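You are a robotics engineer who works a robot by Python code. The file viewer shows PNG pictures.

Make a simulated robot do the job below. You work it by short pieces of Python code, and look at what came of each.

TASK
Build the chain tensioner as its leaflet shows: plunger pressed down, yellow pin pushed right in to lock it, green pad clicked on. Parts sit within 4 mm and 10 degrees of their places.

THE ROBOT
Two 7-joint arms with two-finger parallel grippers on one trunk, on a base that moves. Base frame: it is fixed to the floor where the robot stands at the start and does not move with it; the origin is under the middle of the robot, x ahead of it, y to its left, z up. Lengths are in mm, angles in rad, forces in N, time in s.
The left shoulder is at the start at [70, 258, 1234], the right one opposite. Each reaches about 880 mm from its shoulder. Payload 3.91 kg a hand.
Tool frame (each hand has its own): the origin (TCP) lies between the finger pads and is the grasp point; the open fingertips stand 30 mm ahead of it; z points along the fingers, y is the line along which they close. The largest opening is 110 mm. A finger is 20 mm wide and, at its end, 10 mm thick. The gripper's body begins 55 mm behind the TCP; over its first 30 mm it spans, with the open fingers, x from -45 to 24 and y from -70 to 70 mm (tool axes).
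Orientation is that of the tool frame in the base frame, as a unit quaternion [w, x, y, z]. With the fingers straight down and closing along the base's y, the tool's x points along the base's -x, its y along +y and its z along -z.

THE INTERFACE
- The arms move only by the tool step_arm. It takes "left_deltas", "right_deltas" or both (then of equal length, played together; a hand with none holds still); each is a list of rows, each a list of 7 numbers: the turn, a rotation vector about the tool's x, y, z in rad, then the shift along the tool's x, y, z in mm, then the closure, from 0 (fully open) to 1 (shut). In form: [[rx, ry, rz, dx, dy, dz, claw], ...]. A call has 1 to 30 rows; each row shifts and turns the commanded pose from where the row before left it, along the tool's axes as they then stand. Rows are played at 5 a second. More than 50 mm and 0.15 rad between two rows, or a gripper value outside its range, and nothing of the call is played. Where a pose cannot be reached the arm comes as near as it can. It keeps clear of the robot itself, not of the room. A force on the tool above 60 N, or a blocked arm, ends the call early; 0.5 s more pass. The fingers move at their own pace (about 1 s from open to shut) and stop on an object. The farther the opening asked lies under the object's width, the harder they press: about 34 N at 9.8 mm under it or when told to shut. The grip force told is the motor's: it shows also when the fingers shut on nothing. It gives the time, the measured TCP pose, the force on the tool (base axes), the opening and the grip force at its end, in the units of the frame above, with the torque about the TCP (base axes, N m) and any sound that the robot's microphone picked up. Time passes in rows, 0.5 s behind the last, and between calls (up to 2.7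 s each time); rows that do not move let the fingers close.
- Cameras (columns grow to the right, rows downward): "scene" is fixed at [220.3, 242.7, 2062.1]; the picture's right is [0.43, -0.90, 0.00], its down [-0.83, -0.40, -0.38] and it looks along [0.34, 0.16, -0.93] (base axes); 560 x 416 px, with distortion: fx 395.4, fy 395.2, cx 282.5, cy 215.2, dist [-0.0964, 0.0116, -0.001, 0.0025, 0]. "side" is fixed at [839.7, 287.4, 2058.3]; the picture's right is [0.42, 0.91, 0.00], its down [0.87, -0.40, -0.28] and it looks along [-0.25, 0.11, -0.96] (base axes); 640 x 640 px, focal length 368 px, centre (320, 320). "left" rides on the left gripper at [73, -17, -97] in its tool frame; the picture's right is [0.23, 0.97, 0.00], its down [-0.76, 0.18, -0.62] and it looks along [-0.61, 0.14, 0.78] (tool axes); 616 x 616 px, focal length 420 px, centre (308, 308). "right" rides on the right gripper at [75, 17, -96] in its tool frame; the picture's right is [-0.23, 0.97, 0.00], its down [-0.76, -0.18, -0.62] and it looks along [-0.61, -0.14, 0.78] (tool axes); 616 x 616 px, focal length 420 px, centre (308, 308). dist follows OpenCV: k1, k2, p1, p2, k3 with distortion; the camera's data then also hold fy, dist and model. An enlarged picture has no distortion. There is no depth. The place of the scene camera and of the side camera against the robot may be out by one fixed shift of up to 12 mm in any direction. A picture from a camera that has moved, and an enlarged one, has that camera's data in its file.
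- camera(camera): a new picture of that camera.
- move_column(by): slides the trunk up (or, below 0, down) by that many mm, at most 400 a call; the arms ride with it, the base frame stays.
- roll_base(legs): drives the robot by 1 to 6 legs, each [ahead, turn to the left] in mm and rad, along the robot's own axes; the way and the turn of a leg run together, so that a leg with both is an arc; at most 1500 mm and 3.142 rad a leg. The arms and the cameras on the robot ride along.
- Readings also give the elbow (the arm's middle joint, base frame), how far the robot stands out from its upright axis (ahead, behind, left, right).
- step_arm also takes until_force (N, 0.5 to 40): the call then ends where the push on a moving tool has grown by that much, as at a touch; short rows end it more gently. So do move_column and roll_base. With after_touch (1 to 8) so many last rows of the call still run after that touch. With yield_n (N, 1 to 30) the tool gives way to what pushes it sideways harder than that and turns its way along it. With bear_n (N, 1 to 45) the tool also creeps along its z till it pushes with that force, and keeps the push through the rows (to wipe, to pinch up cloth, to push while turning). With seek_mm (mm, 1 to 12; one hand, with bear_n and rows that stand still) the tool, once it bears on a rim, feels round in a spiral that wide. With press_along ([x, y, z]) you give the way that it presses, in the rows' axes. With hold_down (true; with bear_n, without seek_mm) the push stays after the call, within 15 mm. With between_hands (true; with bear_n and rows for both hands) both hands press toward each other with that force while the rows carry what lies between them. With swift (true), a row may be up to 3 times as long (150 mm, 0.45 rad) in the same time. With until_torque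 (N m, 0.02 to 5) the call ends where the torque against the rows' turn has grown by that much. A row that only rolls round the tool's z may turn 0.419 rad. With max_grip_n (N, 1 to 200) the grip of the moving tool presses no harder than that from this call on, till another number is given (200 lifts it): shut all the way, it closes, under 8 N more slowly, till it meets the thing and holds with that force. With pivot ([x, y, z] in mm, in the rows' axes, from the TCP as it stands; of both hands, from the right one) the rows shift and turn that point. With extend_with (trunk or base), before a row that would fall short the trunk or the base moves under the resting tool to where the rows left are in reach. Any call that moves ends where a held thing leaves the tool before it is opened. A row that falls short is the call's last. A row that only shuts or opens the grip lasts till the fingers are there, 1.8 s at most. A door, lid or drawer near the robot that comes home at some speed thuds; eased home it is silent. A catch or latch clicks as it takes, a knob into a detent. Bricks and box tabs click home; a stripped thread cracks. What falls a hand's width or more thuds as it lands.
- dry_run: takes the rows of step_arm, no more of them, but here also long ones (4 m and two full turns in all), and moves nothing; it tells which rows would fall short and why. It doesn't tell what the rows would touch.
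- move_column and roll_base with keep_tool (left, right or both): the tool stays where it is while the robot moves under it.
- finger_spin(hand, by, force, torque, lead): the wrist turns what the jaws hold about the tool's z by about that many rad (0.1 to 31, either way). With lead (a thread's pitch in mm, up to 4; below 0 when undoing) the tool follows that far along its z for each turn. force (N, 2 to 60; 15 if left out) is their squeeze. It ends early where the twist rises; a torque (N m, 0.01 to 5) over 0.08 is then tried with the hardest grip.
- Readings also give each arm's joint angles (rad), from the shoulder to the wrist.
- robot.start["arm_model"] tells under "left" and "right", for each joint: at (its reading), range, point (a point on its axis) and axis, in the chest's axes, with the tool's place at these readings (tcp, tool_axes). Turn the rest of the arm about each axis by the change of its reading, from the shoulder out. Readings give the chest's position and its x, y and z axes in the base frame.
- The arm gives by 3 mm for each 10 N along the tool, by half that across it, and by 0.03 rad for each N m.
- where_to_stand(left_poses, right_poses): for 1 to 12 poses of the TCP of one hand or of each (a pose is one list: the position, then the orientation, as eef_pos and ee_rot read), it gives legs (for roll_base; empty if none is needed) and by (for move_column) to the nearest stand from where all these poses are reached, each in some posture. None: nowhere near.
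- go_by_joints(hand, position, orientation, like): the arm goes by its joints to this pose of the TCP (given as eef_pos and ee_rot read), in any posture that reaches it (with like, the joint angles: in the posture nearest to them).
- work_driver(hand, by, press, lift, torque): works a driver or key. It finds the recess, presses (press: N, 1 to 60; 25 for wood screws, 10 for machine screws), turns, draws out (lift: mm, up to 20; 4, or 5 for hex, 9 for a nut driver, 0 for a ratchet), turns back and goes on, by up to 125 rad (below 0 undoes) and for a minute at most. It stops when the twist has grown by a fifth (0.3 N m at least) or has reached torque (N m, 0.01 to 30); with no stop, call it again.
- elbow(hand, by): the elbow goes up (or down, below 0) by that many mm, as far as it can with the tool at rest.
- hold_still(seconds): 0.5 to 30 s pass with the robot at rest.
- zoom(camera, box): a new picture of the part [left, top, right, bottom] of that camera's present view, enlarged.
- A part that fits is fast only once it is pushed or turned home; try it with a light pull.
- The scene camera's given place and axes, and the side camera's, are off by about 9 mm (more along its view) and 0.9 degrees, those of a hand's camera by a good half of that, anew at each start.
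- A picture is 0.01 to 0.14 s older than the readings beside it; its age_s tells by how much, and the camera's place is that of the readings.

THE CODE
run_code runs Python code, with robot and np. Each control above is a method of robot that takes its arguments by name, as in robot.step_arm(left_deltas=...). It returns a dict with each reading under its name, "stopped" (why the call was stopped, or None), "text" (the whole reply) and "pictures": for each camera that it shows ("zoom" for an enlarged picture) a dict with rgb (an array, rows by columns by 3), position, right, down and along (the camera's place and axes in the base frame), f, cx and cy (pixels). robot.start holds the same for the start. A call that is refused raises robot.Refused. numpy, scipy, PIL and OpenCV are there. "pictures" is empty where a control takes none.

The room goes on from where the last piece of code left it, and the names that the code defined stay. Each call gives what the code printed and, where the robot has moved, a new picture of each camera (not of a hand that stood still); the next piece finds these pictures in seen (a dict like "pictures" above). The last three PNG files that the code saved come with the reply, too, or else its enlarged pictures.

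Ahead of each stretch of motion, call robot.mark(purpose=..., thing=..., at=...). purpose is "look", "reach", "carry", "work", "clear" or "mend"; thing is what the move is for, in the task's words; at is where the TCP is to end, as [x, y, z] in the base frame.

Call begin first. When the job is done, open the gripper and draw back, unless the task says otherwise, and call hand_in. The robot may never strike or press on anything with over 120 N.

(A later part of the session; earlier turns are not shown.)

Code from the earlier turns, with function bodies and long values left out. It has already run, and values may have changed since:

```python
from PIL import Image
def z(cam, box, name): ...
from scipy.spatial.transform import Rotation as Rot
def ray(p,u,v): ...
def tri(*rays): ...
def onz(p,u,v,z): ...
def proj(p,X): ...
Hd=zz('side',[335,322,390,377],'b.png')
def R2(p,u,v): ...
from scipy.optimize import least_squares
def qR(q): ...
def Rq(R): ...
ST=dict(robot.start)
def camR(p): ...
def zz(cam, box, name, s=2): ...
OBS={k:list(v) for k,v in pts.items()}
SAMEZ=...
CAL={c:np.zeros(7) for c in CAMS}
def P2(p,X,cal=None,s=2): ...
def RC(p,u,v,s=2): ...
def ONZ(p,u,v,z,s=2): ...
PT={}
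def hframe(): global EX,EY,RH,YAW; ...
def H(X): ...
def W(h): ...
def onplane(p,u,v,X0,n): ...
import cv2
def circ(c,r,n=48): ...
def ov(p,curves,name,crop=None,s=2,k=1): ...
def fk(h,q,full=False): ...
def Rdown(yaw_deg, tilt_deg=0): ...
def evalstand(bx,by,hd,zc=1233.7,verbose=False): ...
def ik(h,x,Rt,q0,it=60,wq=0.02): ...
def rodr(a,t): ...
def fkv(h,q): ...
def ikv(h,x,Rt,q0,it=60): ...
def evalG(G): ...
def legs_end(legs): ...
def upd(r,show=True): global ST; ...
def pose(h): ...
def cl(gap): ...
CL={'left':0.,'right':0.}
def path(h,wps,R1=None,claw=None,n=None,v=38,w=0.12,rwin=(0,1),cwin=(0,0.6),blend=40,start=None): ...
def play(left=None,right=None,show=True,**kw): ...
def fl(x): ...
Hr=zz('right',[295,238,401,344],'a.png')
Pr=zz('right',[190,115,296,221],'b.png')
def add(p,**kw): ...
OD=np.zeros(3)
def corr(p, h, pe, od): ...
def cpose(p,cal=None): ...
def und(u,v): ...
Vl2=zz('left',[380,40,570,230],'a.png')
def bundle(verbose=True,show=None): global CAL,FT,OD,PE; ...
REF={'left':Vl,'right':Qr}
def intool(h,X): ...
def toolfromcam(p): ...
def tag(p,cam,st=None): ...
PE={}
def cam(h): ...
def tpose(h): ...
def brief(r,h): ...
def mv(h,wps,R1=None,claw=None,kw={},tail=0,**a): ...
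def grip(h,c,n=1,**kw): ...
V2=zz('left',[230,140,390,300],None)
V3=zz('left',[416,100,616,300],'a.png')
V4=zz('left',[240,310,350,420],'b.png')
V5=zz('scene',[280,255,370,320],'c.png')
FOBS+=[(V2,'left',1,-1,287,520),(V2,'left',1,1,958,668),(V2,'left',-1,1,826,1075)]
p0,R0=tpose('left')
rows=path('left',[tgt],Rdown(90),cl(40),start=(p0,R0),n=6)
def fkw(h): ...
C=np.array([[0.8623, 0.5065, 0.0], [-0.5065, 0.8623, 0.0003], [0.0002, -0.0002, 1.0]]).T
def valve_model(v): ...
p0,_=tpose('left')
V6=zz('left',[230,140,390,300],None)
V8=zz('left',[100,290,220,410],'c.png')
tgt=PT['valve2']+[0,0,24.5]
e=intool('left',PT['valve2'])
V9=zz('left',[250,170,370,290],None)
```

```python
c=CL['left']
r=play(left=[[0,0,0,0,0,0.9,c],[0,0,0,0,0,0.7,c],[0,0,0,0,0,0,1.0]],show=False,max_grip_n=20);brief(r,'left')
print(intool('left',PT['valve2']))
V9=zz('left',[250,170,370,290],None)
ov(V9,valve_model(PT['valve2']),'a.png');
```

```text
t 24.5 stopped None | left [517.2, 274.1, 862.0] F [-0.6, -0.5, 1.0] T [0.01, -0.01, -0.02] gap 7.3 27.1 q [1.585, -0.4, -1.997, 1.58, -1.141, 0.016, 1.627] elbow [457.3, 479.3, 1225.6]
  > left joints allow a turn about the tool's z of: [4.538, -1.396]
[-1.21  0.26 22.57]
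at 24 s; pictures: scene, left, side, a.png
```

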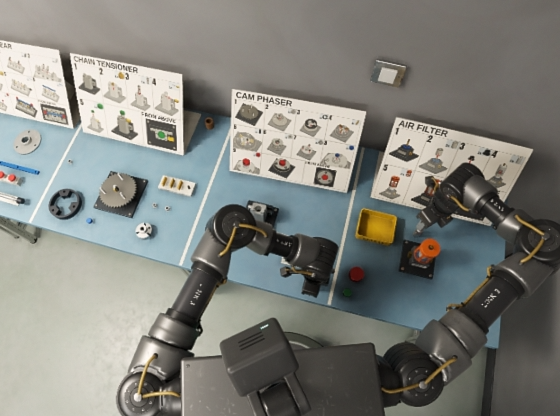

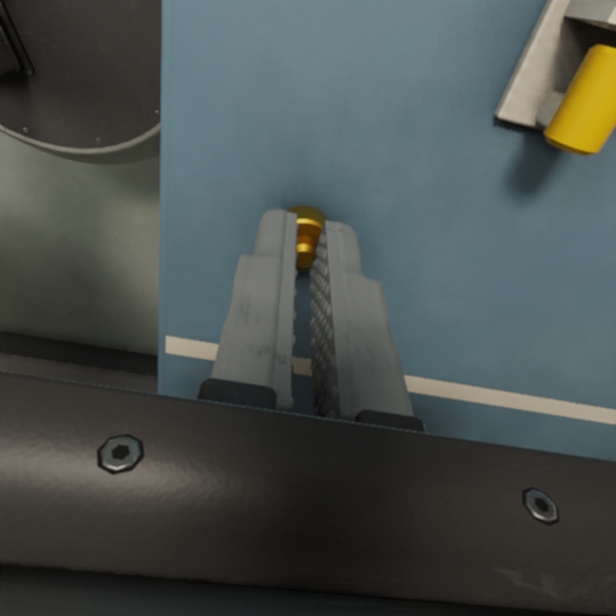

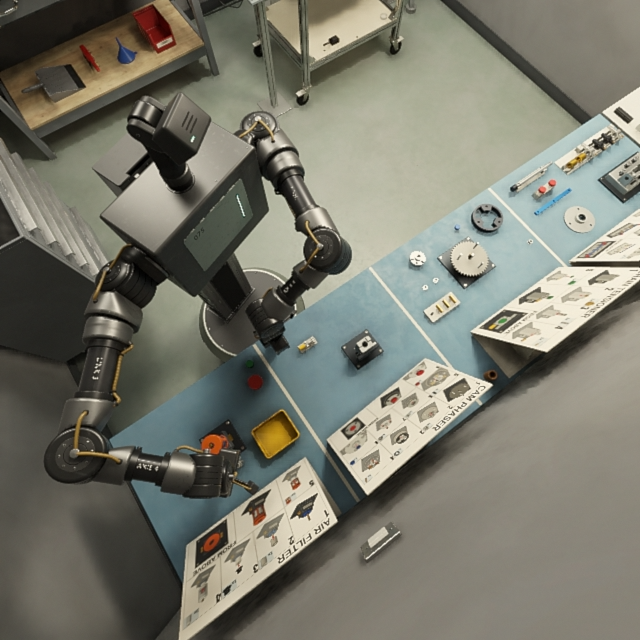

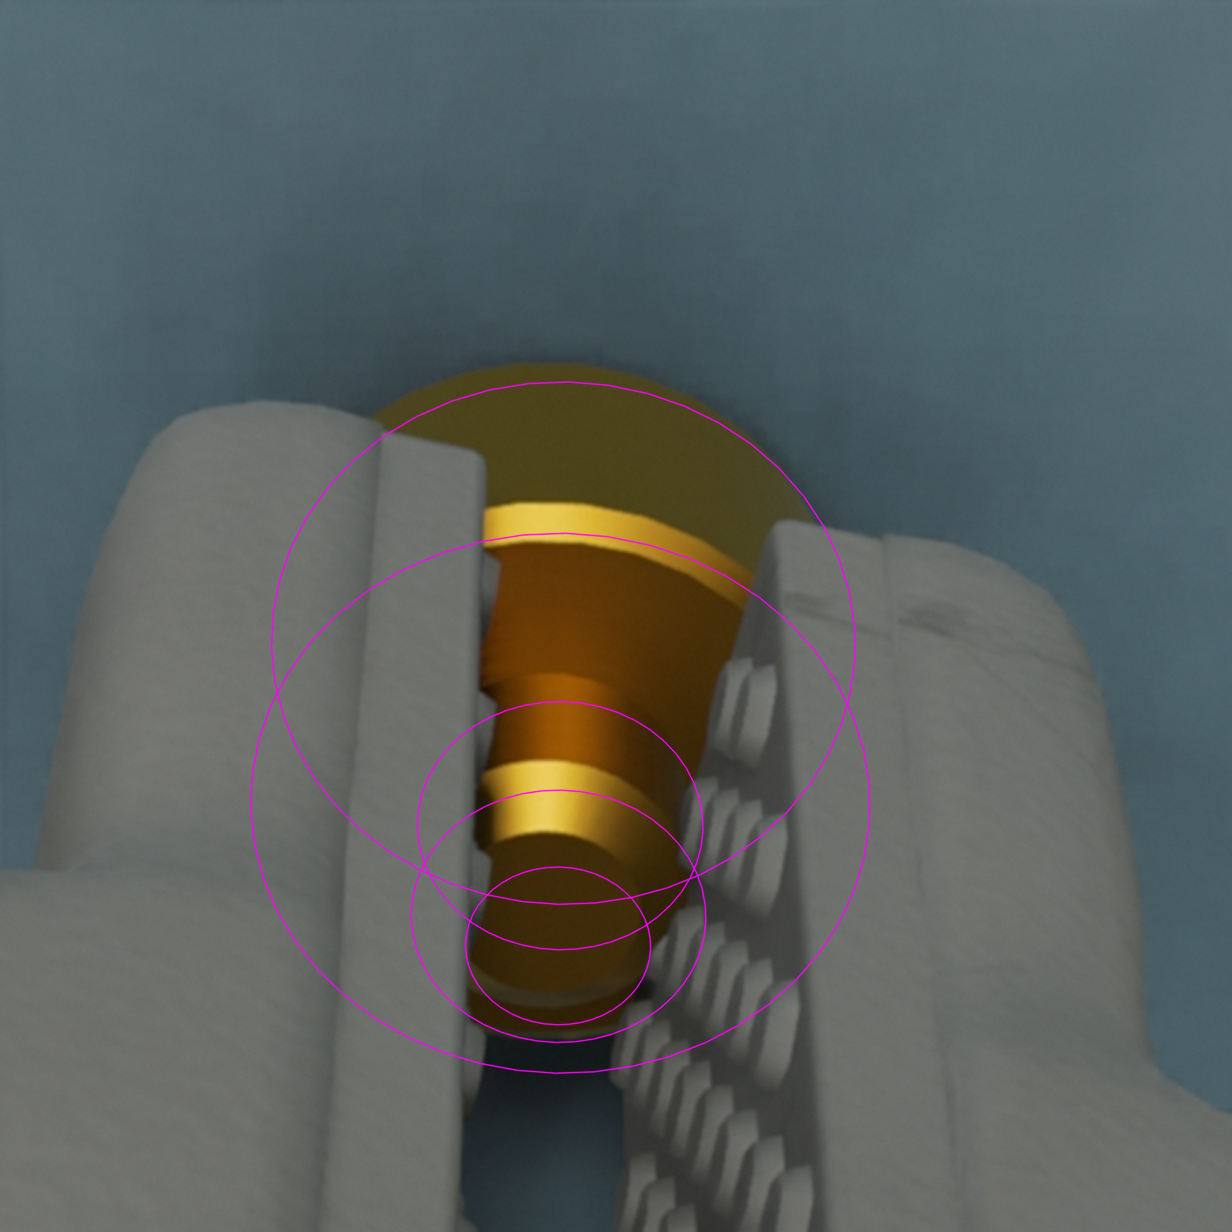

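```python
def toolpose(p):
    h=p['cam'];Rc,t=corr(p,h,PE,OD);o,R=p['T'][h];return Rc@o+t,Rc@R
def toolray_z(p,u,v,zt_):
    o,R=toolpose(p);a,d=RC(p,u,v);a=(a-o)@R;d=d@R;return a+d*(zt_-a[2])/d[2]
VT=toolray_z(V9,548,911,24.0);print(VT)
p0,_=tpose('left')
tgt=W([0,0,64])
robot.mark(purpose='carry',thing='brass valve',at=fl(tgt))
r=mv('left',[p0+[0,0,70],W([-35,-45,80]),tgt],Rdown(90),None,n=17,blend=50,tail=1)
print(H(tpose('left')[0]))
B1=zz('left',[180,70,440,330],'a.png')
for n in ['bore','sFL','sFR','sBL','sBR','lugL_fo','lugL_fi','lugR_fo','lugR_fi']: print(n,P2(B1,PT[n]))
```

```text
[-1.89  0.1  24.  ]
t 28.3 stopped None | left [650.5, 527.4, 962.8] F [1.6, -0.3, -0.5] T [0.02, 0.02, -0.02] gap 7.3 27.0 q [1.794, -0.073, -2.114, 1.169, -1.122, 0.419, 0.935] elbow [428.2, 596.9, 1299.8]
  > left joints allow a turn about the tool's z of: [4.189, -2.269]
[-0.67  1.68 64.71]
bore [591.92 635.39]
sFL [ 289.41 -233.95]
sFR [186.17 670.35]
sBL [1089.68  -12.06]
sBR [812.16 801.04]
lugL_fo [463.47 394.01]
lugL_fi [440.98 530.5 ]
lugR_fo [365.75 919.58]
lugR_fi [384.6  814.25]
at 28 s; pictures: scene, left, side, a.png
```

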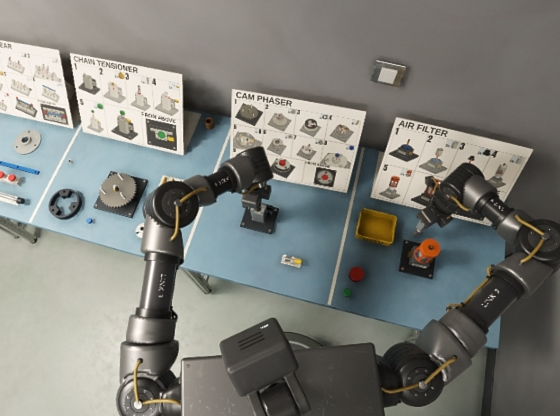

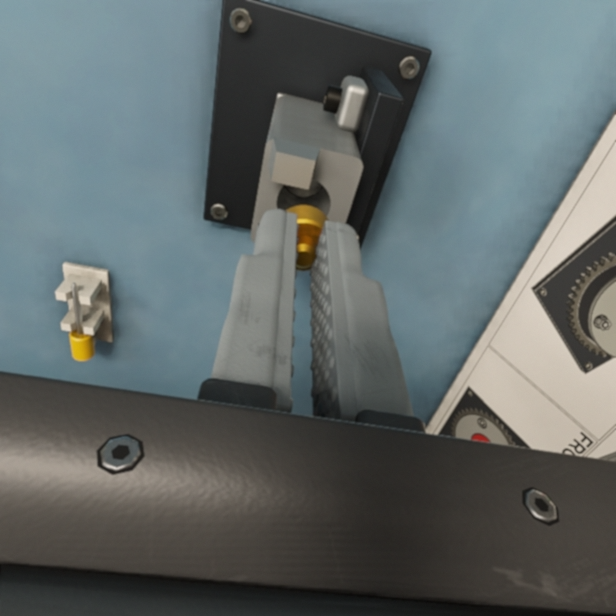

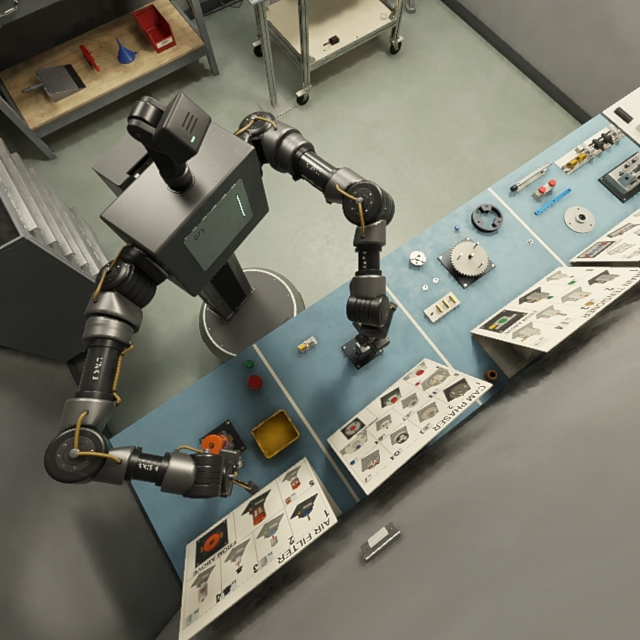

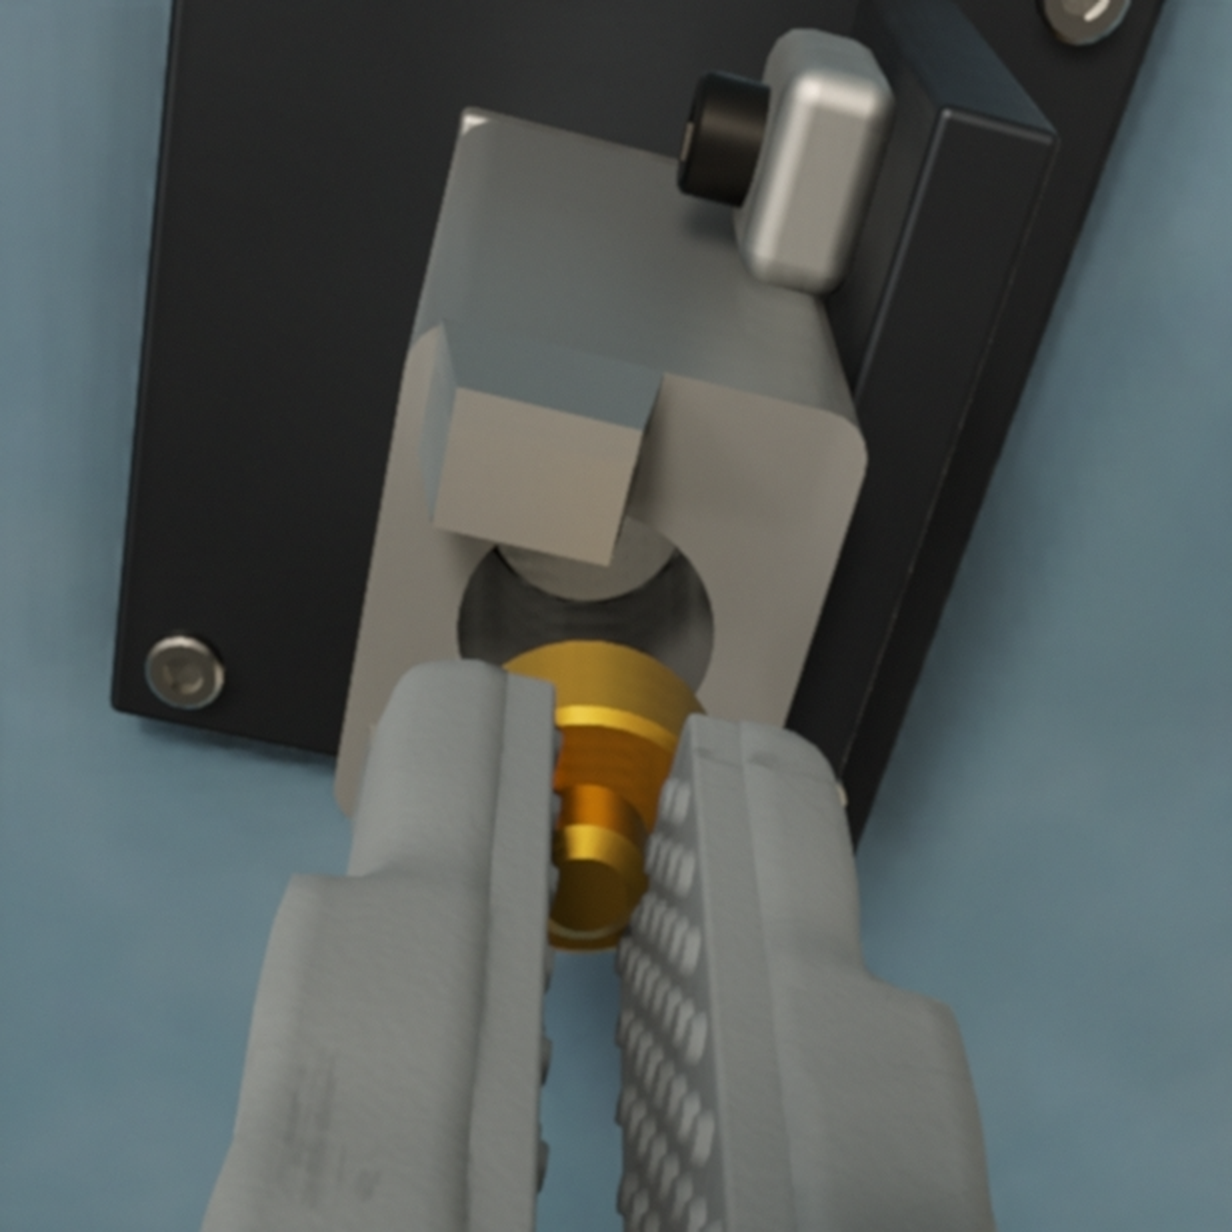

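```python
B2=zz('scene',[238,188,286,224],'a.png')
B3=zz('left',[200,0,440,240],'b.png')
add(B1,lugL_fo=(458,388),lugL_fi=(435,526),lugL_bo=(642,430),lugL_bi=(610,564),sFR=(184,672))
add(Hd,lugL_bo=(833,399),lugL_bi=(777,441),lugR_bo=(571,585),lugR_bi=(632,542))
add(Hr,lugL_bo=(863,1036),lugL_bi=(770,1028),lugR_bo=(458,1001))
B4=zz('side',[345,325,385,365],'c.png')
```

```text
at 28 s; pictures: a.png, b.png, c.png
```

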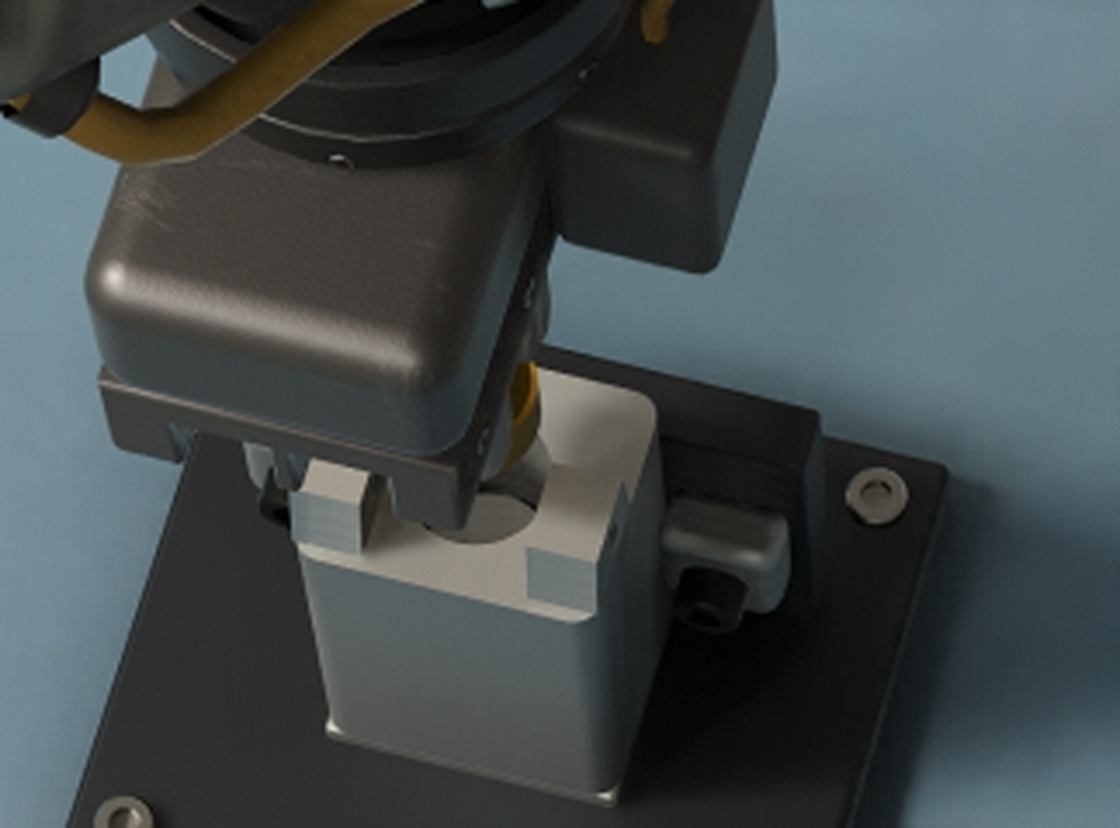

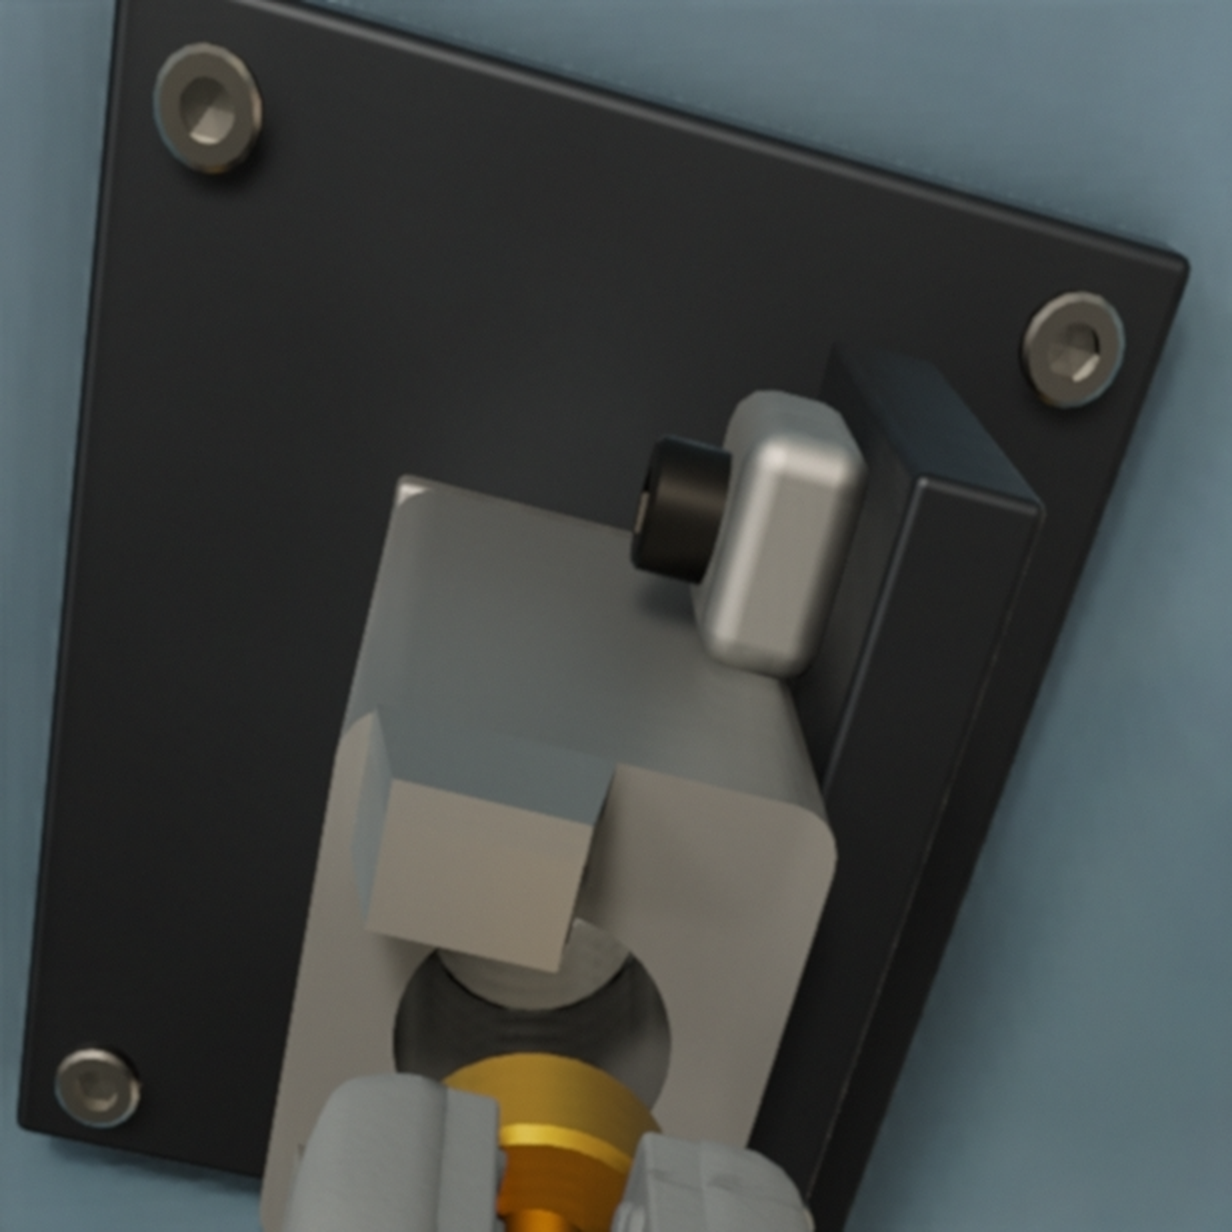

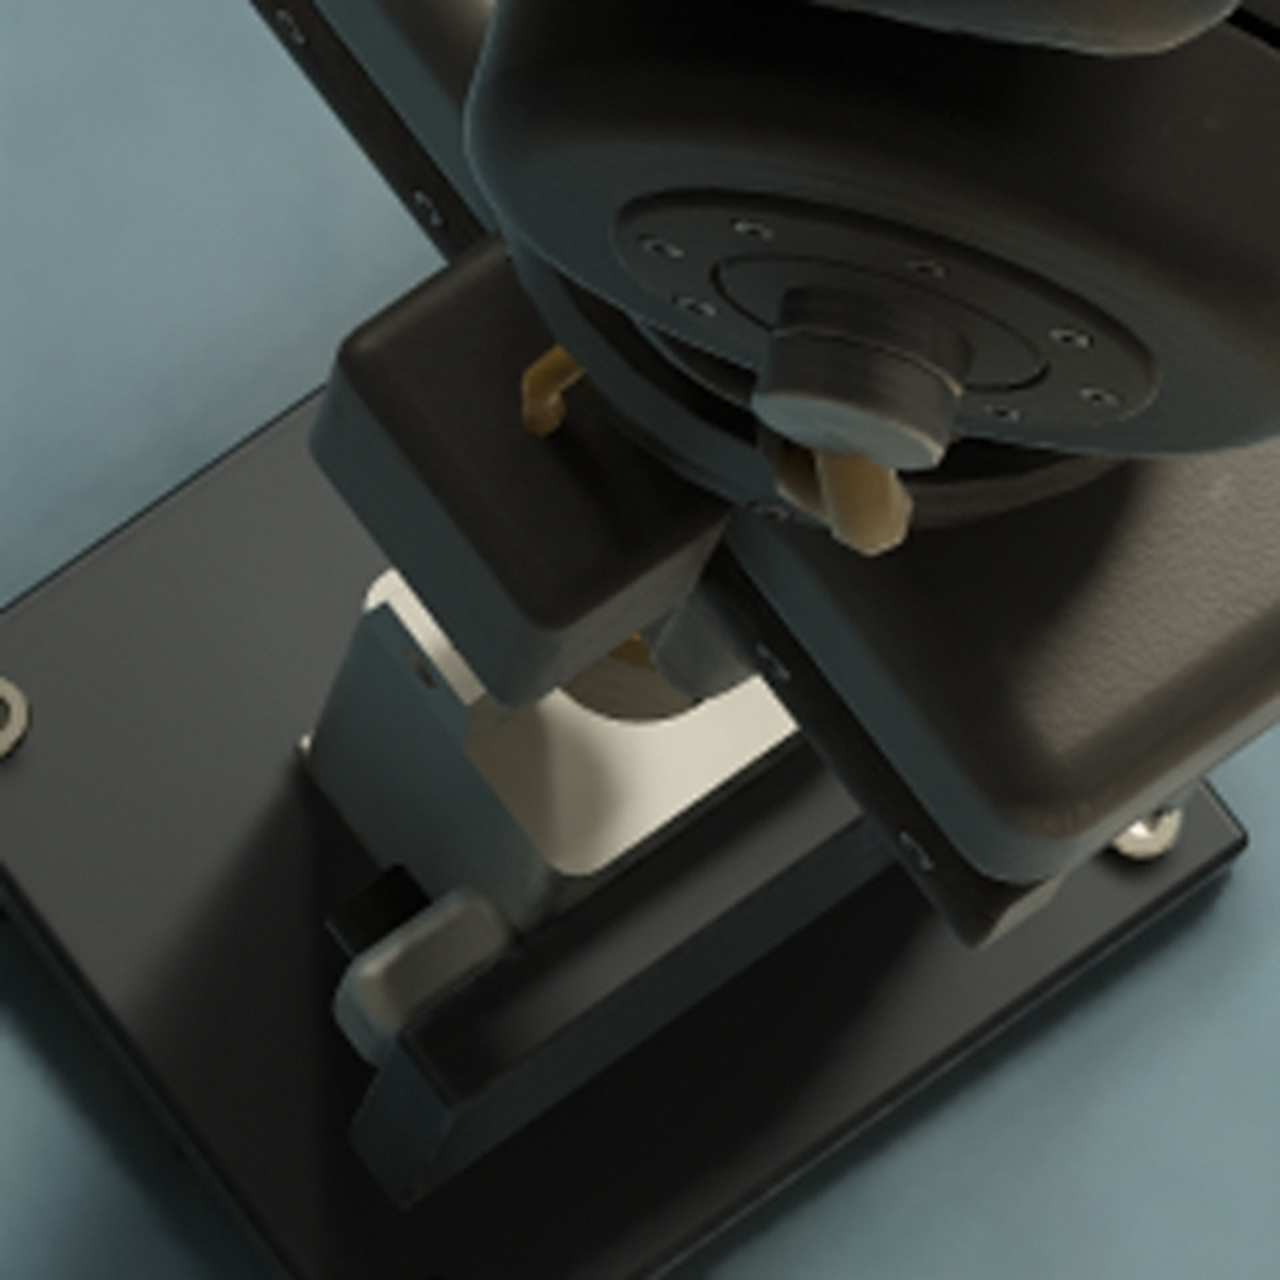

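```python
add(B3,sFL=(208,109),sBL=(1074,350),sFR=(97,1088),lugL_fo=(393,779),lugL_bo=(592,825),lugL_bi=(558,971),lugL_fi=(368,929))
SAMEZ[4]+=['lugL_bo','lugL_bi','lugR_bo']
bundle(show=['bore','lugL_fo','lugL_fi','lugL_bo','lugL_bi','lugR_fo','lugR_fi','lugR_bo','sFL','sBR']);REF['left']=B1
o,R=toolpose(B1);print(H(o),Rot.from_matrix(Rdown(90).T@R).as_rotvec()*1000)
ims=[]
for zv in (23,24.2):
    vt=toolray_z(V9,548,911,zv);v=o+R@vt;print(vt,H(v))
    ims.append(ov(B2,valve_model(v)[3:]+[circ(PT['bore'],10.5)],None,[380,320,600,560],k=3))
Image.fromarray(np.hstack(ims)).save('a.png')
ov(B1,valve_model(v)+[circ(PT['bore'],10.5)],'b.png',[400,450,800,1000],k=2);
```

```text
lugR_fo scene [ 0.14 -0.41]
red scene [-0.25  0.41]
post2_b scene [-0.08  0.43]
cost 56.93942534172777 244 FT [ 9.71  0.82 30.  ] OD [-0.13  0.05  0.02] yaw 10.836199173695372
scene [0.04 0.1  0.07] [ 7.6  -9.87  3.2 ]
side [ 0.7  -0.24 -0.15] [ 0.64 -3.37 19.24]
left [ 0.01  0.27 -0.1 ] [1.52 0.52 9.82]
right [-0.29  0.39  0.25] [-2.81  7.33 -0.52]
left [ 389.57  498.89 1119.96] [ 1.24 -1.77  0.93  0.29  0.18 -0.19]
left [496.62 330.77 860.3 ] [-0.14 -0.05  4.16  0.02 -0.21  1.32]
left [500.83 326.53 932.71] [-1.68  0.25  0.53 -0.69 -0.62 -0.58]
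left [650.72 527.35 962.45] [ 2.91  3.21  0.42  0.62 -0.2   0.09]
right [ 315.23   37.27 1206.39] [ 2.49 -0.9  -0.67 -0.81 -0.    0.64]
right [ 404.5   388.64 1206.89] [ 1.02  0.68 -0.96 -0.13  1.63 -0.73]
right [824.88  25.17 945.5 ] [-1.54 -0.82 -2.07  0.35 -0.8  -0.33]
bore [651.71 525.61 899.03] [0. 0. 0.]
lugL_fo [633.76 544.44 913.08] [-14.09  21.87  14.05]
lugL_fi [635.85 534.66 913.07] [-13.88  11.87  14.04]
lugL_bo [646.55 547.01 913.09] [-1.05 21.99 14.06]
lugL_bi [648.56 537.18 913.07] [-0.93 11.96 14.04]
lugR_fo [642.19 501.15 913.07] [-13.95 -22.24  14.04]
lugR_fi [640.22 511.12 913.09] [-14.01 -12.07  14.06]
lugR_bo [654.8  503.52 913.03] [ -1.12 -22.27  14.  ]
sFL [604.8  563.32 831.41] [-38.99  45.86 -67.61]
sBR [698.97 487.45 831.43] [ 39.24 -46.36 -67.6 ]
[-0.07  1.58 63.52] [-2.82 -2.75  1.16]
[-1.29 -0.01 23.  ] [-0.02  0.23 40.52]
[-2.02  0.15 24.2 ] [ 0.14 -0.51 39.33]
at 28 s; pictures: a.png, b.png
```

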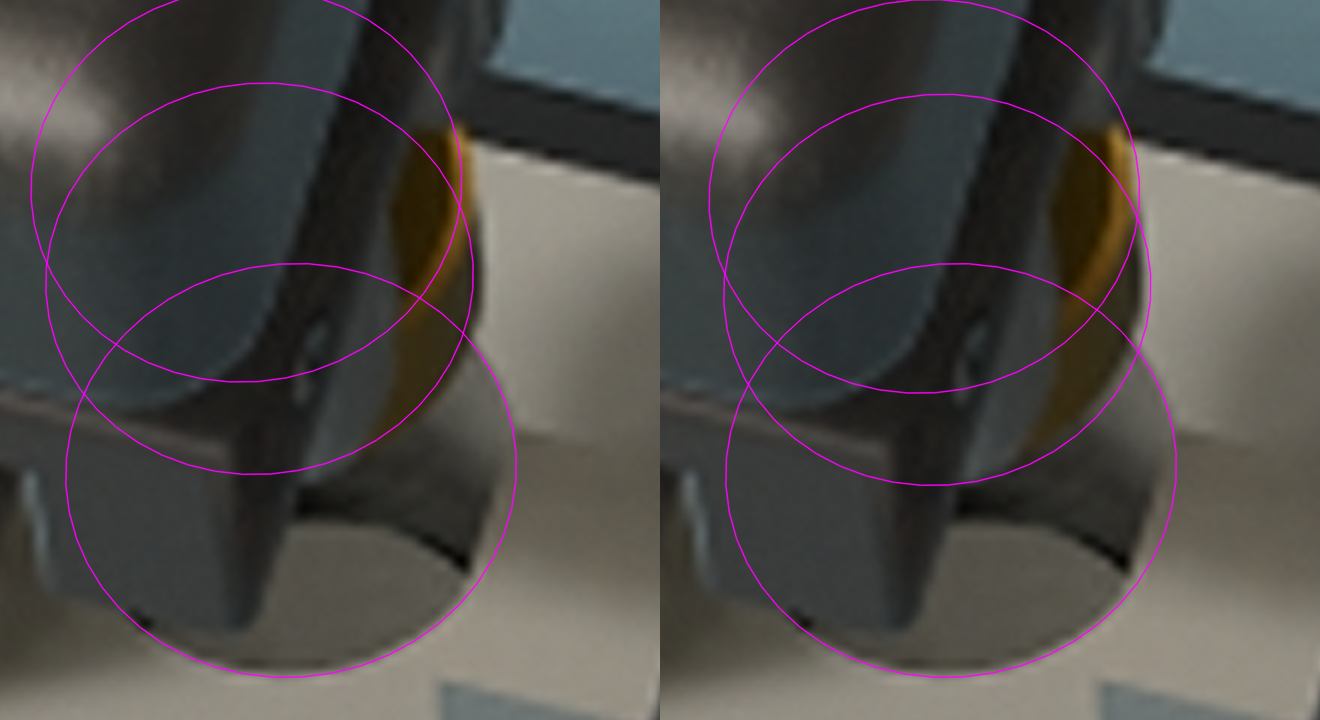

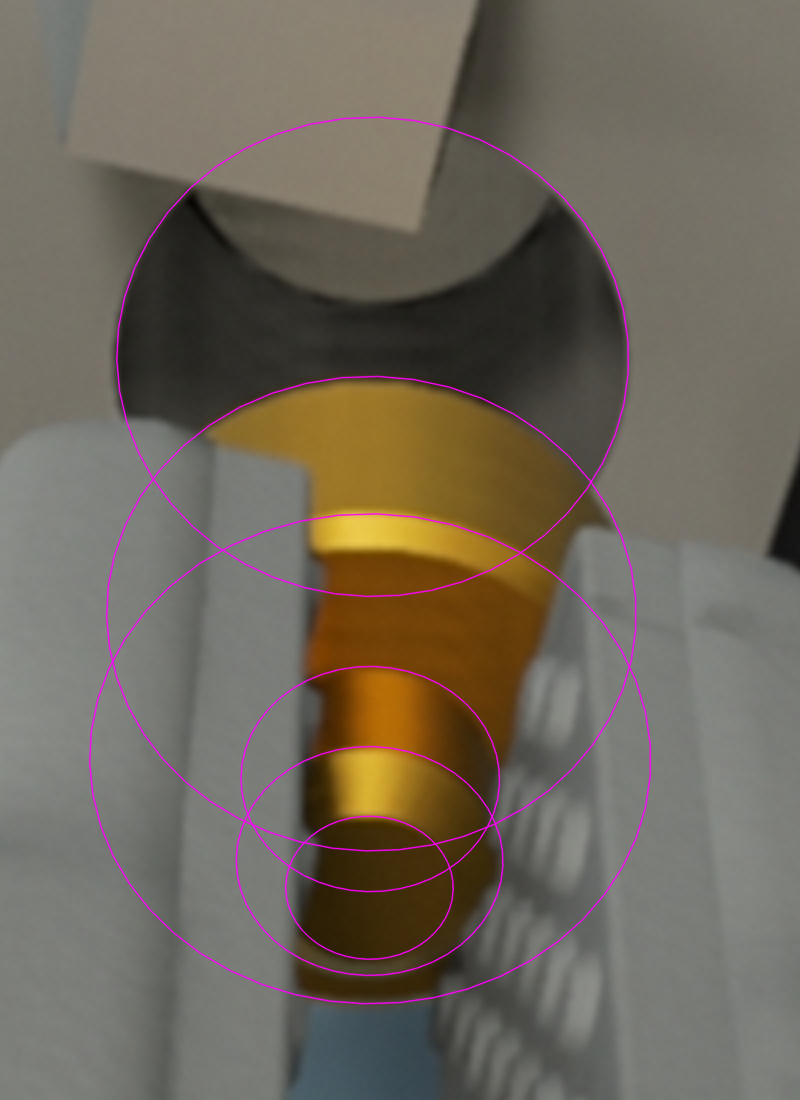

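```python
VT=toolray_z(V9,548,911,23.6)
def rel(h,dH,n=6,claw=None,tail=0,kw={},dR=None):
    p,R=tpose(h)
    rows=path(h,[p+RH@np.array(dH,float)],None if dR is None else R@Rot.from_rotvec(dR).as_matrix(),claw,start=(p,R),n=n); rows+=[[0,0,0,0,0,0,rows[-1][6]]]*tail
    r=play(**{h:rows},show=False,**kw); brief(r,h); return r
robot.mark(purpose='carry',thing='brass valve',at=fl(W([0,1.4,32])))
r=rel('left',[0,-0.15,-17],n=7,kw=dict(until_force=4),tail=1)
C1=zz('left',[190,0,460,270],'a.png')
for n in ['sFL','sFR','sBL','lugL_fo','lugL_fi','lugL_bo','lugL_bi']: print(n,P2(C1,PT[n]))
print(H(tpose('left')[0]))
```

```text
t 30.0 stopped None | left [650.7, 526.5, 945.8] F [0.4, -0.8, -0.3] T [-0.01, 0.01, 0.0] gap 7.3 27.4 q [1.761, -0.08, -2.122, 1.154, -1.108, 0.398, 0.932] elbow [429.0, 599.3, 1291.0]
  > left joints allow a turn about the tool's z of: [4.189, -2.269]
sFL [200.21  94.32]
sFR [ 103.38 1019.15]
sBL [1034.07  325.43]
lugL_fo [372.1  767.02]
lugL_fi [348.92 910.25]
lugL_bo [569.83 810.54]
lugL_bi [536.35 949.69]
[ 1.19  0.55 46.47]
at 30 s; pictures: scene, left, side, a.png
```

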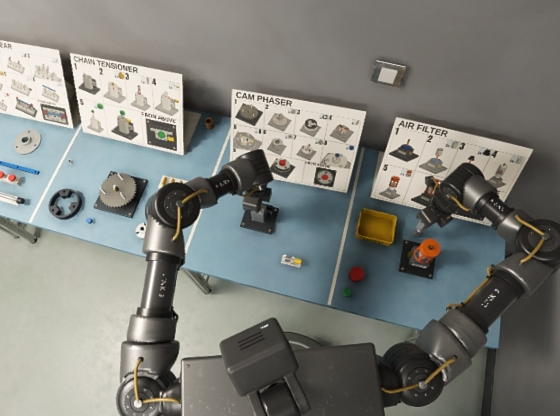

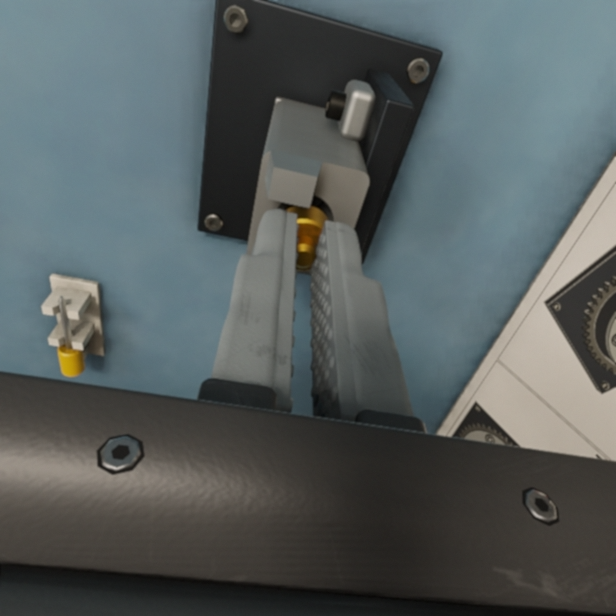

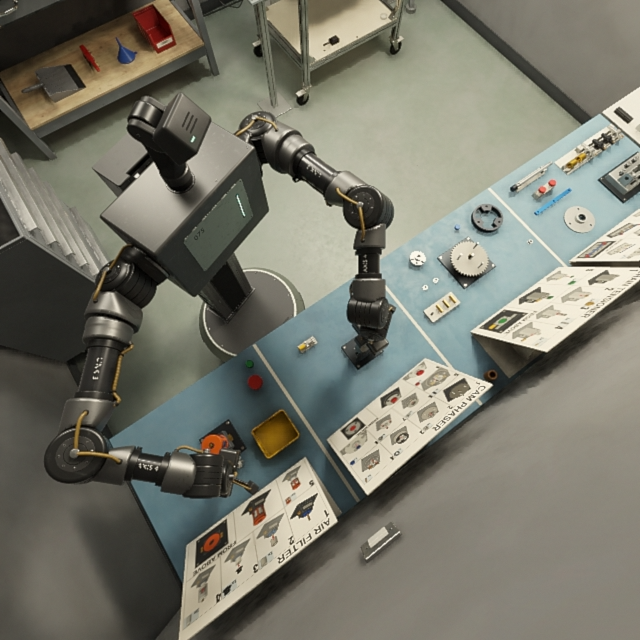

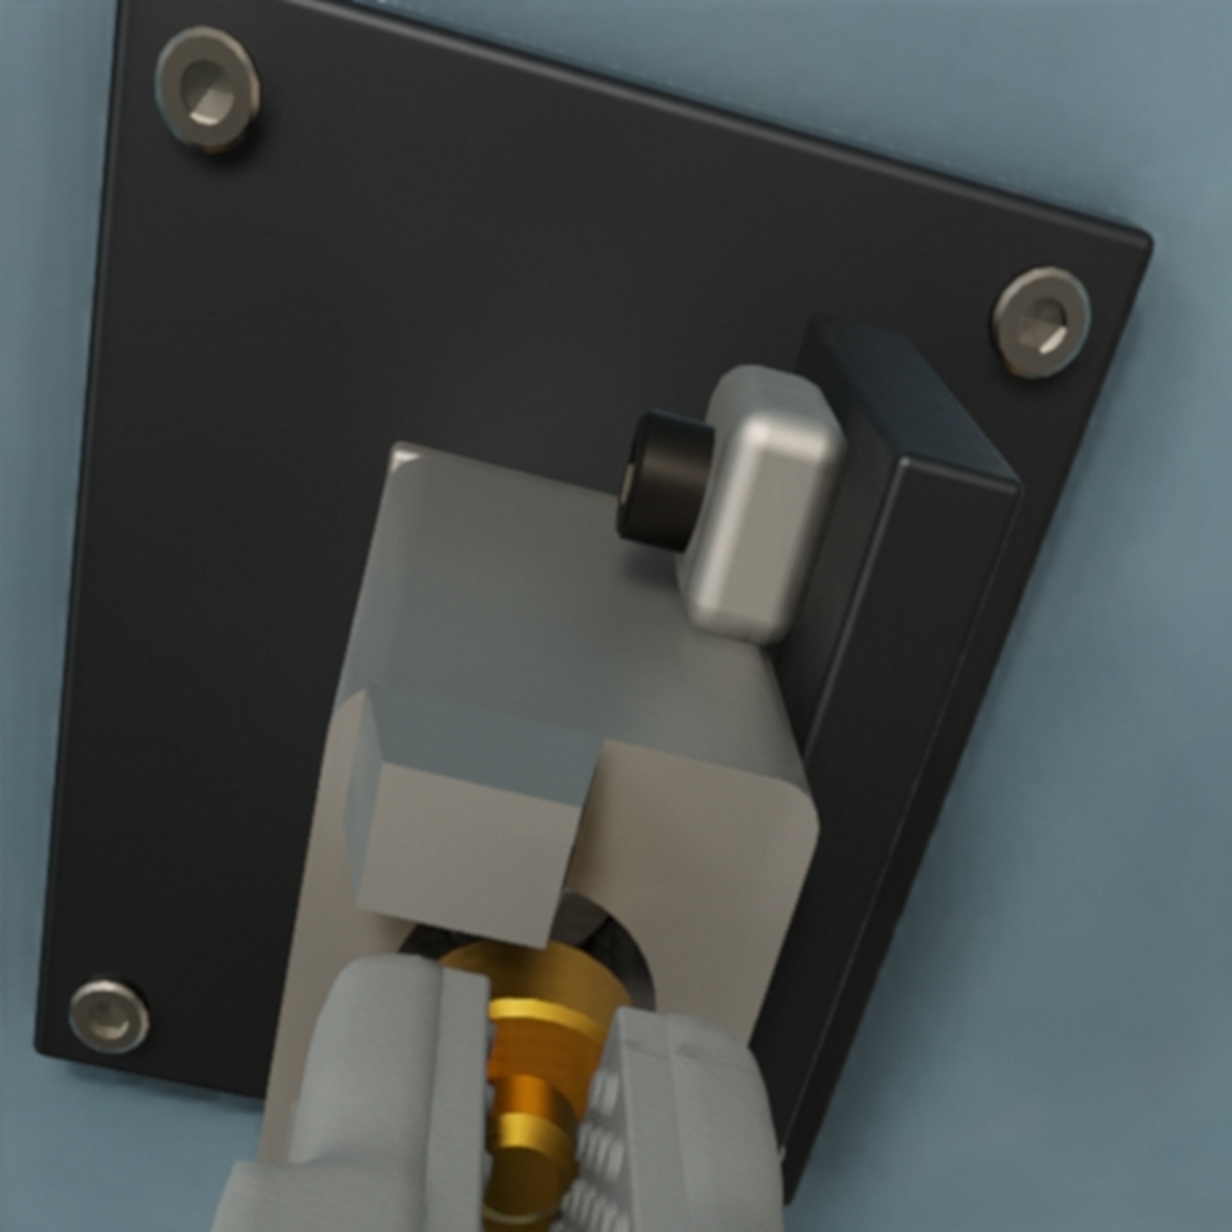

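```python
def pnp(p,extra=(),**kw):
    h=p['cam'];key=(h,tuple(p['T'][h][0])); ob=[(p,PT[k],v) for k,v in kw.items()]+list(extra)
    def res(x):
        r=list(x[:3]/0.004)+list(x[3:]/1.5)
        for q,X,uv in ob: r+=list((P2(q,X,(CAL,{key:x},OD))-uv)/1.5)
        return np.array(r)
    s=least_squares(res,np.zeros(6),x_scale='jac');PE[key]=s.x;REF[h]=p
    o,R=toolpose(p);print('pnp res',s.fun[6:]*1.5,'corr',s.x*[1e3,1e3,1e3,1,1,1],'TCP H',H(o));return o,R
o,R=pnp(C1,sFL=(207,90),sBL=(1042,322),sFR=(109,1017),lugL_fo=(383,763),lugL_bo=(582,807),lugL_bi=(547,947),lugL_fi=(360,907))
e=H(o+R@(VT+[0,0,19]));print('valve bottom',e)
assert np.abs(e[:2]).max()<1.5
d=np.array([-e[0],-0.25-e[1],0])
rows=path('left',[o+RH@(d+[0,0,-2]),o+RH@(d+[0,0,32.5-H(o)[2]])],start=(o,R),n=9,blend=1)
r=play(left=rows,show=False,until_force=4);brief(r,'left');print(H(tpose('left')[0]))
C2=zz('left',[190,0,460,270],'a.png')
```

```text
pnp res [ 0.4   0.1   0.11 -0.25 -0.35  0.2   0.41  0.38 -0.6  -0.02  0.3  -0.45
 -0.35  0.06] corr [-0.09 -0.89  0.   -0.6  -0.56 -0.1 ] TCP H [-0.07  0.42 46.27]
valve bottom [ 0.17 -1.62  3.69]
Traceback (most recent call last):
  File "code38", line 12, in <module>
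    assert np.abs(e[:2]).max()<1.5
           ^^^^^^^^^^^^^^^^^^^^^^^
AssertionError
at 30 s; pictures: none, as the robot has not moved
```

```python
def autopnp(p,ref,names,half=26,sr=30,nrm=None):
    # match patches of a reference picture (with known pose) around known points
    out={}
    g=lambda q: cv2.resize(cv2.cvtColor(q['rgb'],cv2.COLOR_RGB2GRAY),None,fx=2,fy=2,interpolation=cv2.INTER_CUBIC).astype(np.float32)
    A,B=g(ref),g(p)
    for n in names:
        X=PT[n];Q=np.array([X,X+3*EX,X+3*EY]);a=P2(ref,Q)-0.5;b=P2(p,Q)-0.5
        c=np.round(b[0]).astype(int)
        if c.min()<half+sr or c.max()>B.shape[0]-half-sr-1: continue
        M=cv2.getAffineTransform(a.astype(np.float32),(b-b[0]+half).astype(np.float32))
        T=cv2.warpAffine(A,M,(2*half+1,2*half+1))
        S=cv2.matchTemplate(B[c[1]-half-sr:c[1]+half+sr+1,c[0]-half-sr:c[0]+half+sr+1],T,cv2.TM_CCOEFF_NORMED)
        _,mx,_,l=cv2.minMaxLoc(S)
        if mx>0.85 and 0<l[0]<2*sr and 0<l[1]<2*sr:
            sub=lambda m,z,q:0.5*(m-q)/(m-2*z+q)
            out[n]=c+np.array(l)-sr+0.5+[sub(*S[l[1],l[0]-1:l[0]+2]),sub(*S[l[1]-1:l[1]+2,l[0]])]
    print('matched',list(out))
    return pnp(p,**out)
r=rel('left',[-0.15,1.2,-1.6],n=4,kw=dict(until_force=4))
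C2=zz('left',[190,0,460,270],'a.png')
HN=['sFL','sFR','sBL','lugL_fo','lugL_fi','lugL_bo']
o,R=autopnp(C2,C1,HN);e=H(o+R@(VT+[0,0,19]));print('valve bottom',e)
if abs(e[0])<0.5 and -0.8<e[1]<0.2:
    r=rel('left',[0,0,32.5-H(o)[2]],n=8,kw=dict(until_force=4))
    C3=zz('left',[190,0,460,270],'a.png');o,R=autopnp(C3,C1,HN)
```

```text
t 31.0 stopped None | left [650.6, 526.5, 943.6] F [-0.3, -0.8, 0.4] T [0.02, -0.02, -0.03] gap 7.3 26.9 q [1.758, -0.079, -2.121, 1.157, -1.107, 0.393, 0.934] elbow [429.9, 598.5, 1287.1]
  > left joints allow a turn about the tool's z of: [4.189, -2.269]
matched ['sFL', 'sFR', 'sBL', 'lugL_fo', 'lugL_fi', 'lugL_bo']
pnp res [-0.67 -0.44  0.58  0.38  0.24  0.91 -0.56 -0.35  0.08  0.22  0.46 -0.42] corr [-3.28 -1.77  0.19 -1.29  1.54  0.97] TCP H [-0.76  0.72 44.17]
valve bottom [-0.49 -1.29  1.58]
at 31 s; pictures: scene, side, a.png
```

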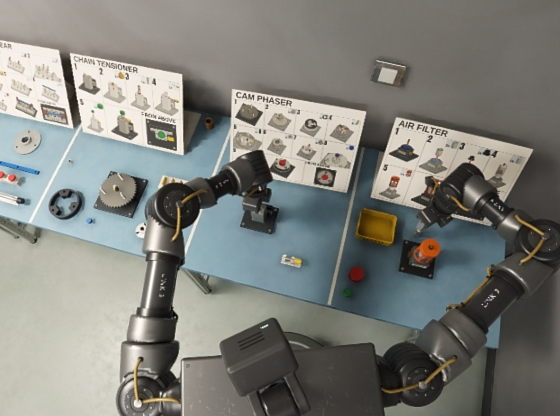

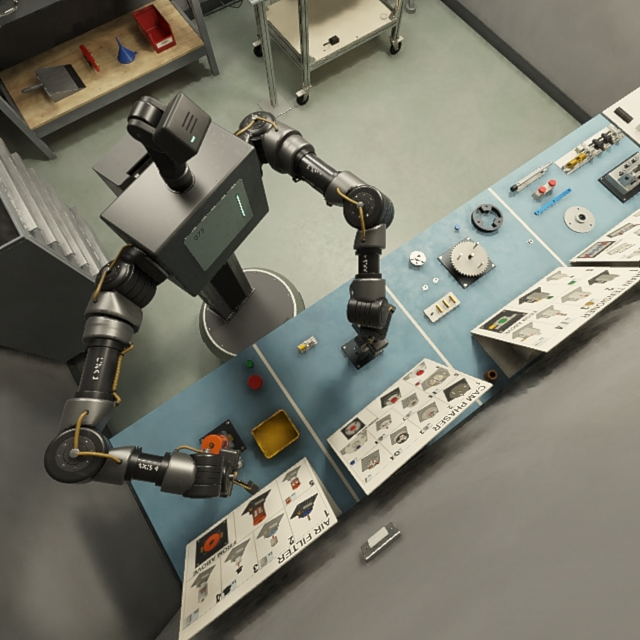

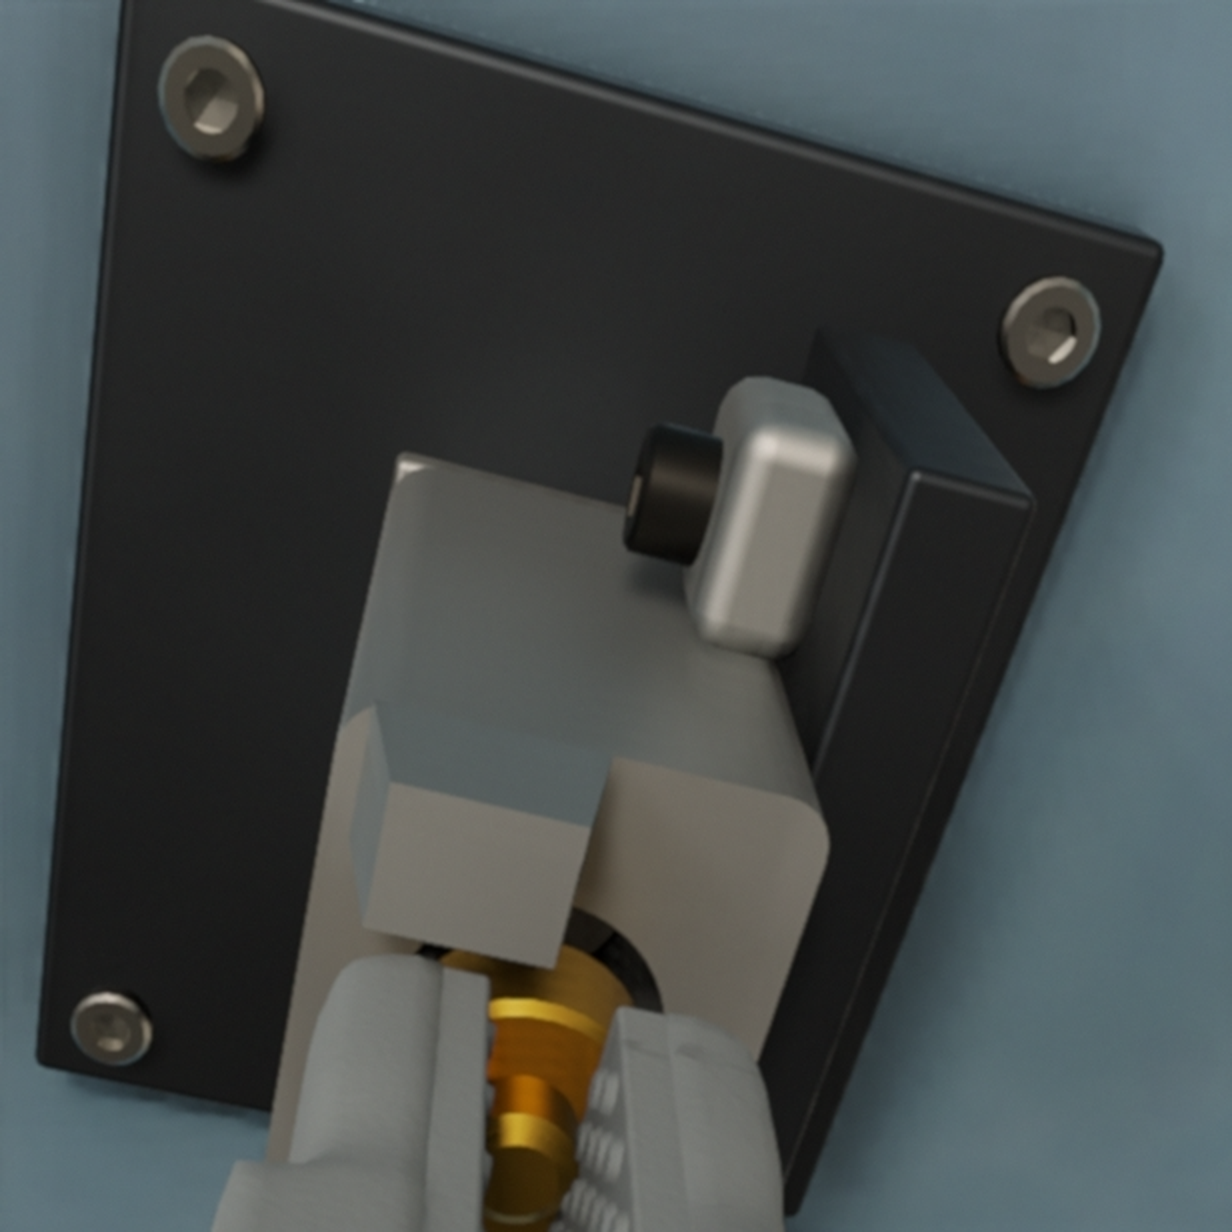

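```python
def rowsH(h,ds,claw=None):
    _,R=tpose(h);c=CL[h] if claw is None else claw
    return [[0,0,0,*fl(R.T@RH@np.array(d,float)),c] for d in ds]
r=play(left=rowsH('left',[[0.2,0.5,0],[0.15,0.4,-0.2],[0,0,-0.5],[0,0,-0.8],[0,0,-1],[0,0,-1.2],[0,0,-2],[0,0,-2.4],[0,0,-2.2],[0,0,-1.2]]),show=False,until_force=4);brief(r,'left')
C3=zz('left',[190,0,460,270],'a.png');o,R=autopnp(C3,C1,HN);print('valve bottom',H(o+R@(VT+[0,0,19])))
```

```text
t 33.4 stopped None | left [650.5, 527.3, 933.1] F [0.0, -1.2, -0.2] T [-0.02, -0.02, -0.02] gap 7.3 27.0 q [1.737, -0.08, -2.129, 1.143, -1.096, 0.38, 0.927] elbow [430.8, 599.8, 1280.3]
  > left joints allow a turn about the tool's z of: [4.189, -2.269]
matched ['sFL', 'sBL', 'lugL_fo', 'lugL_bo']
pnp res [-0.09  0.03  0.14  0.07 -0.05 -0.09  0.01  0.07] corr [-0.16 -0.59 -0.15  0.16 -0.5   0.66] TCP H [-0.12  2.21 33.35]
valve bottom [ 0.13  0.17 -9.23]
at 33 s; pictures: scene, left, side, a.png
```

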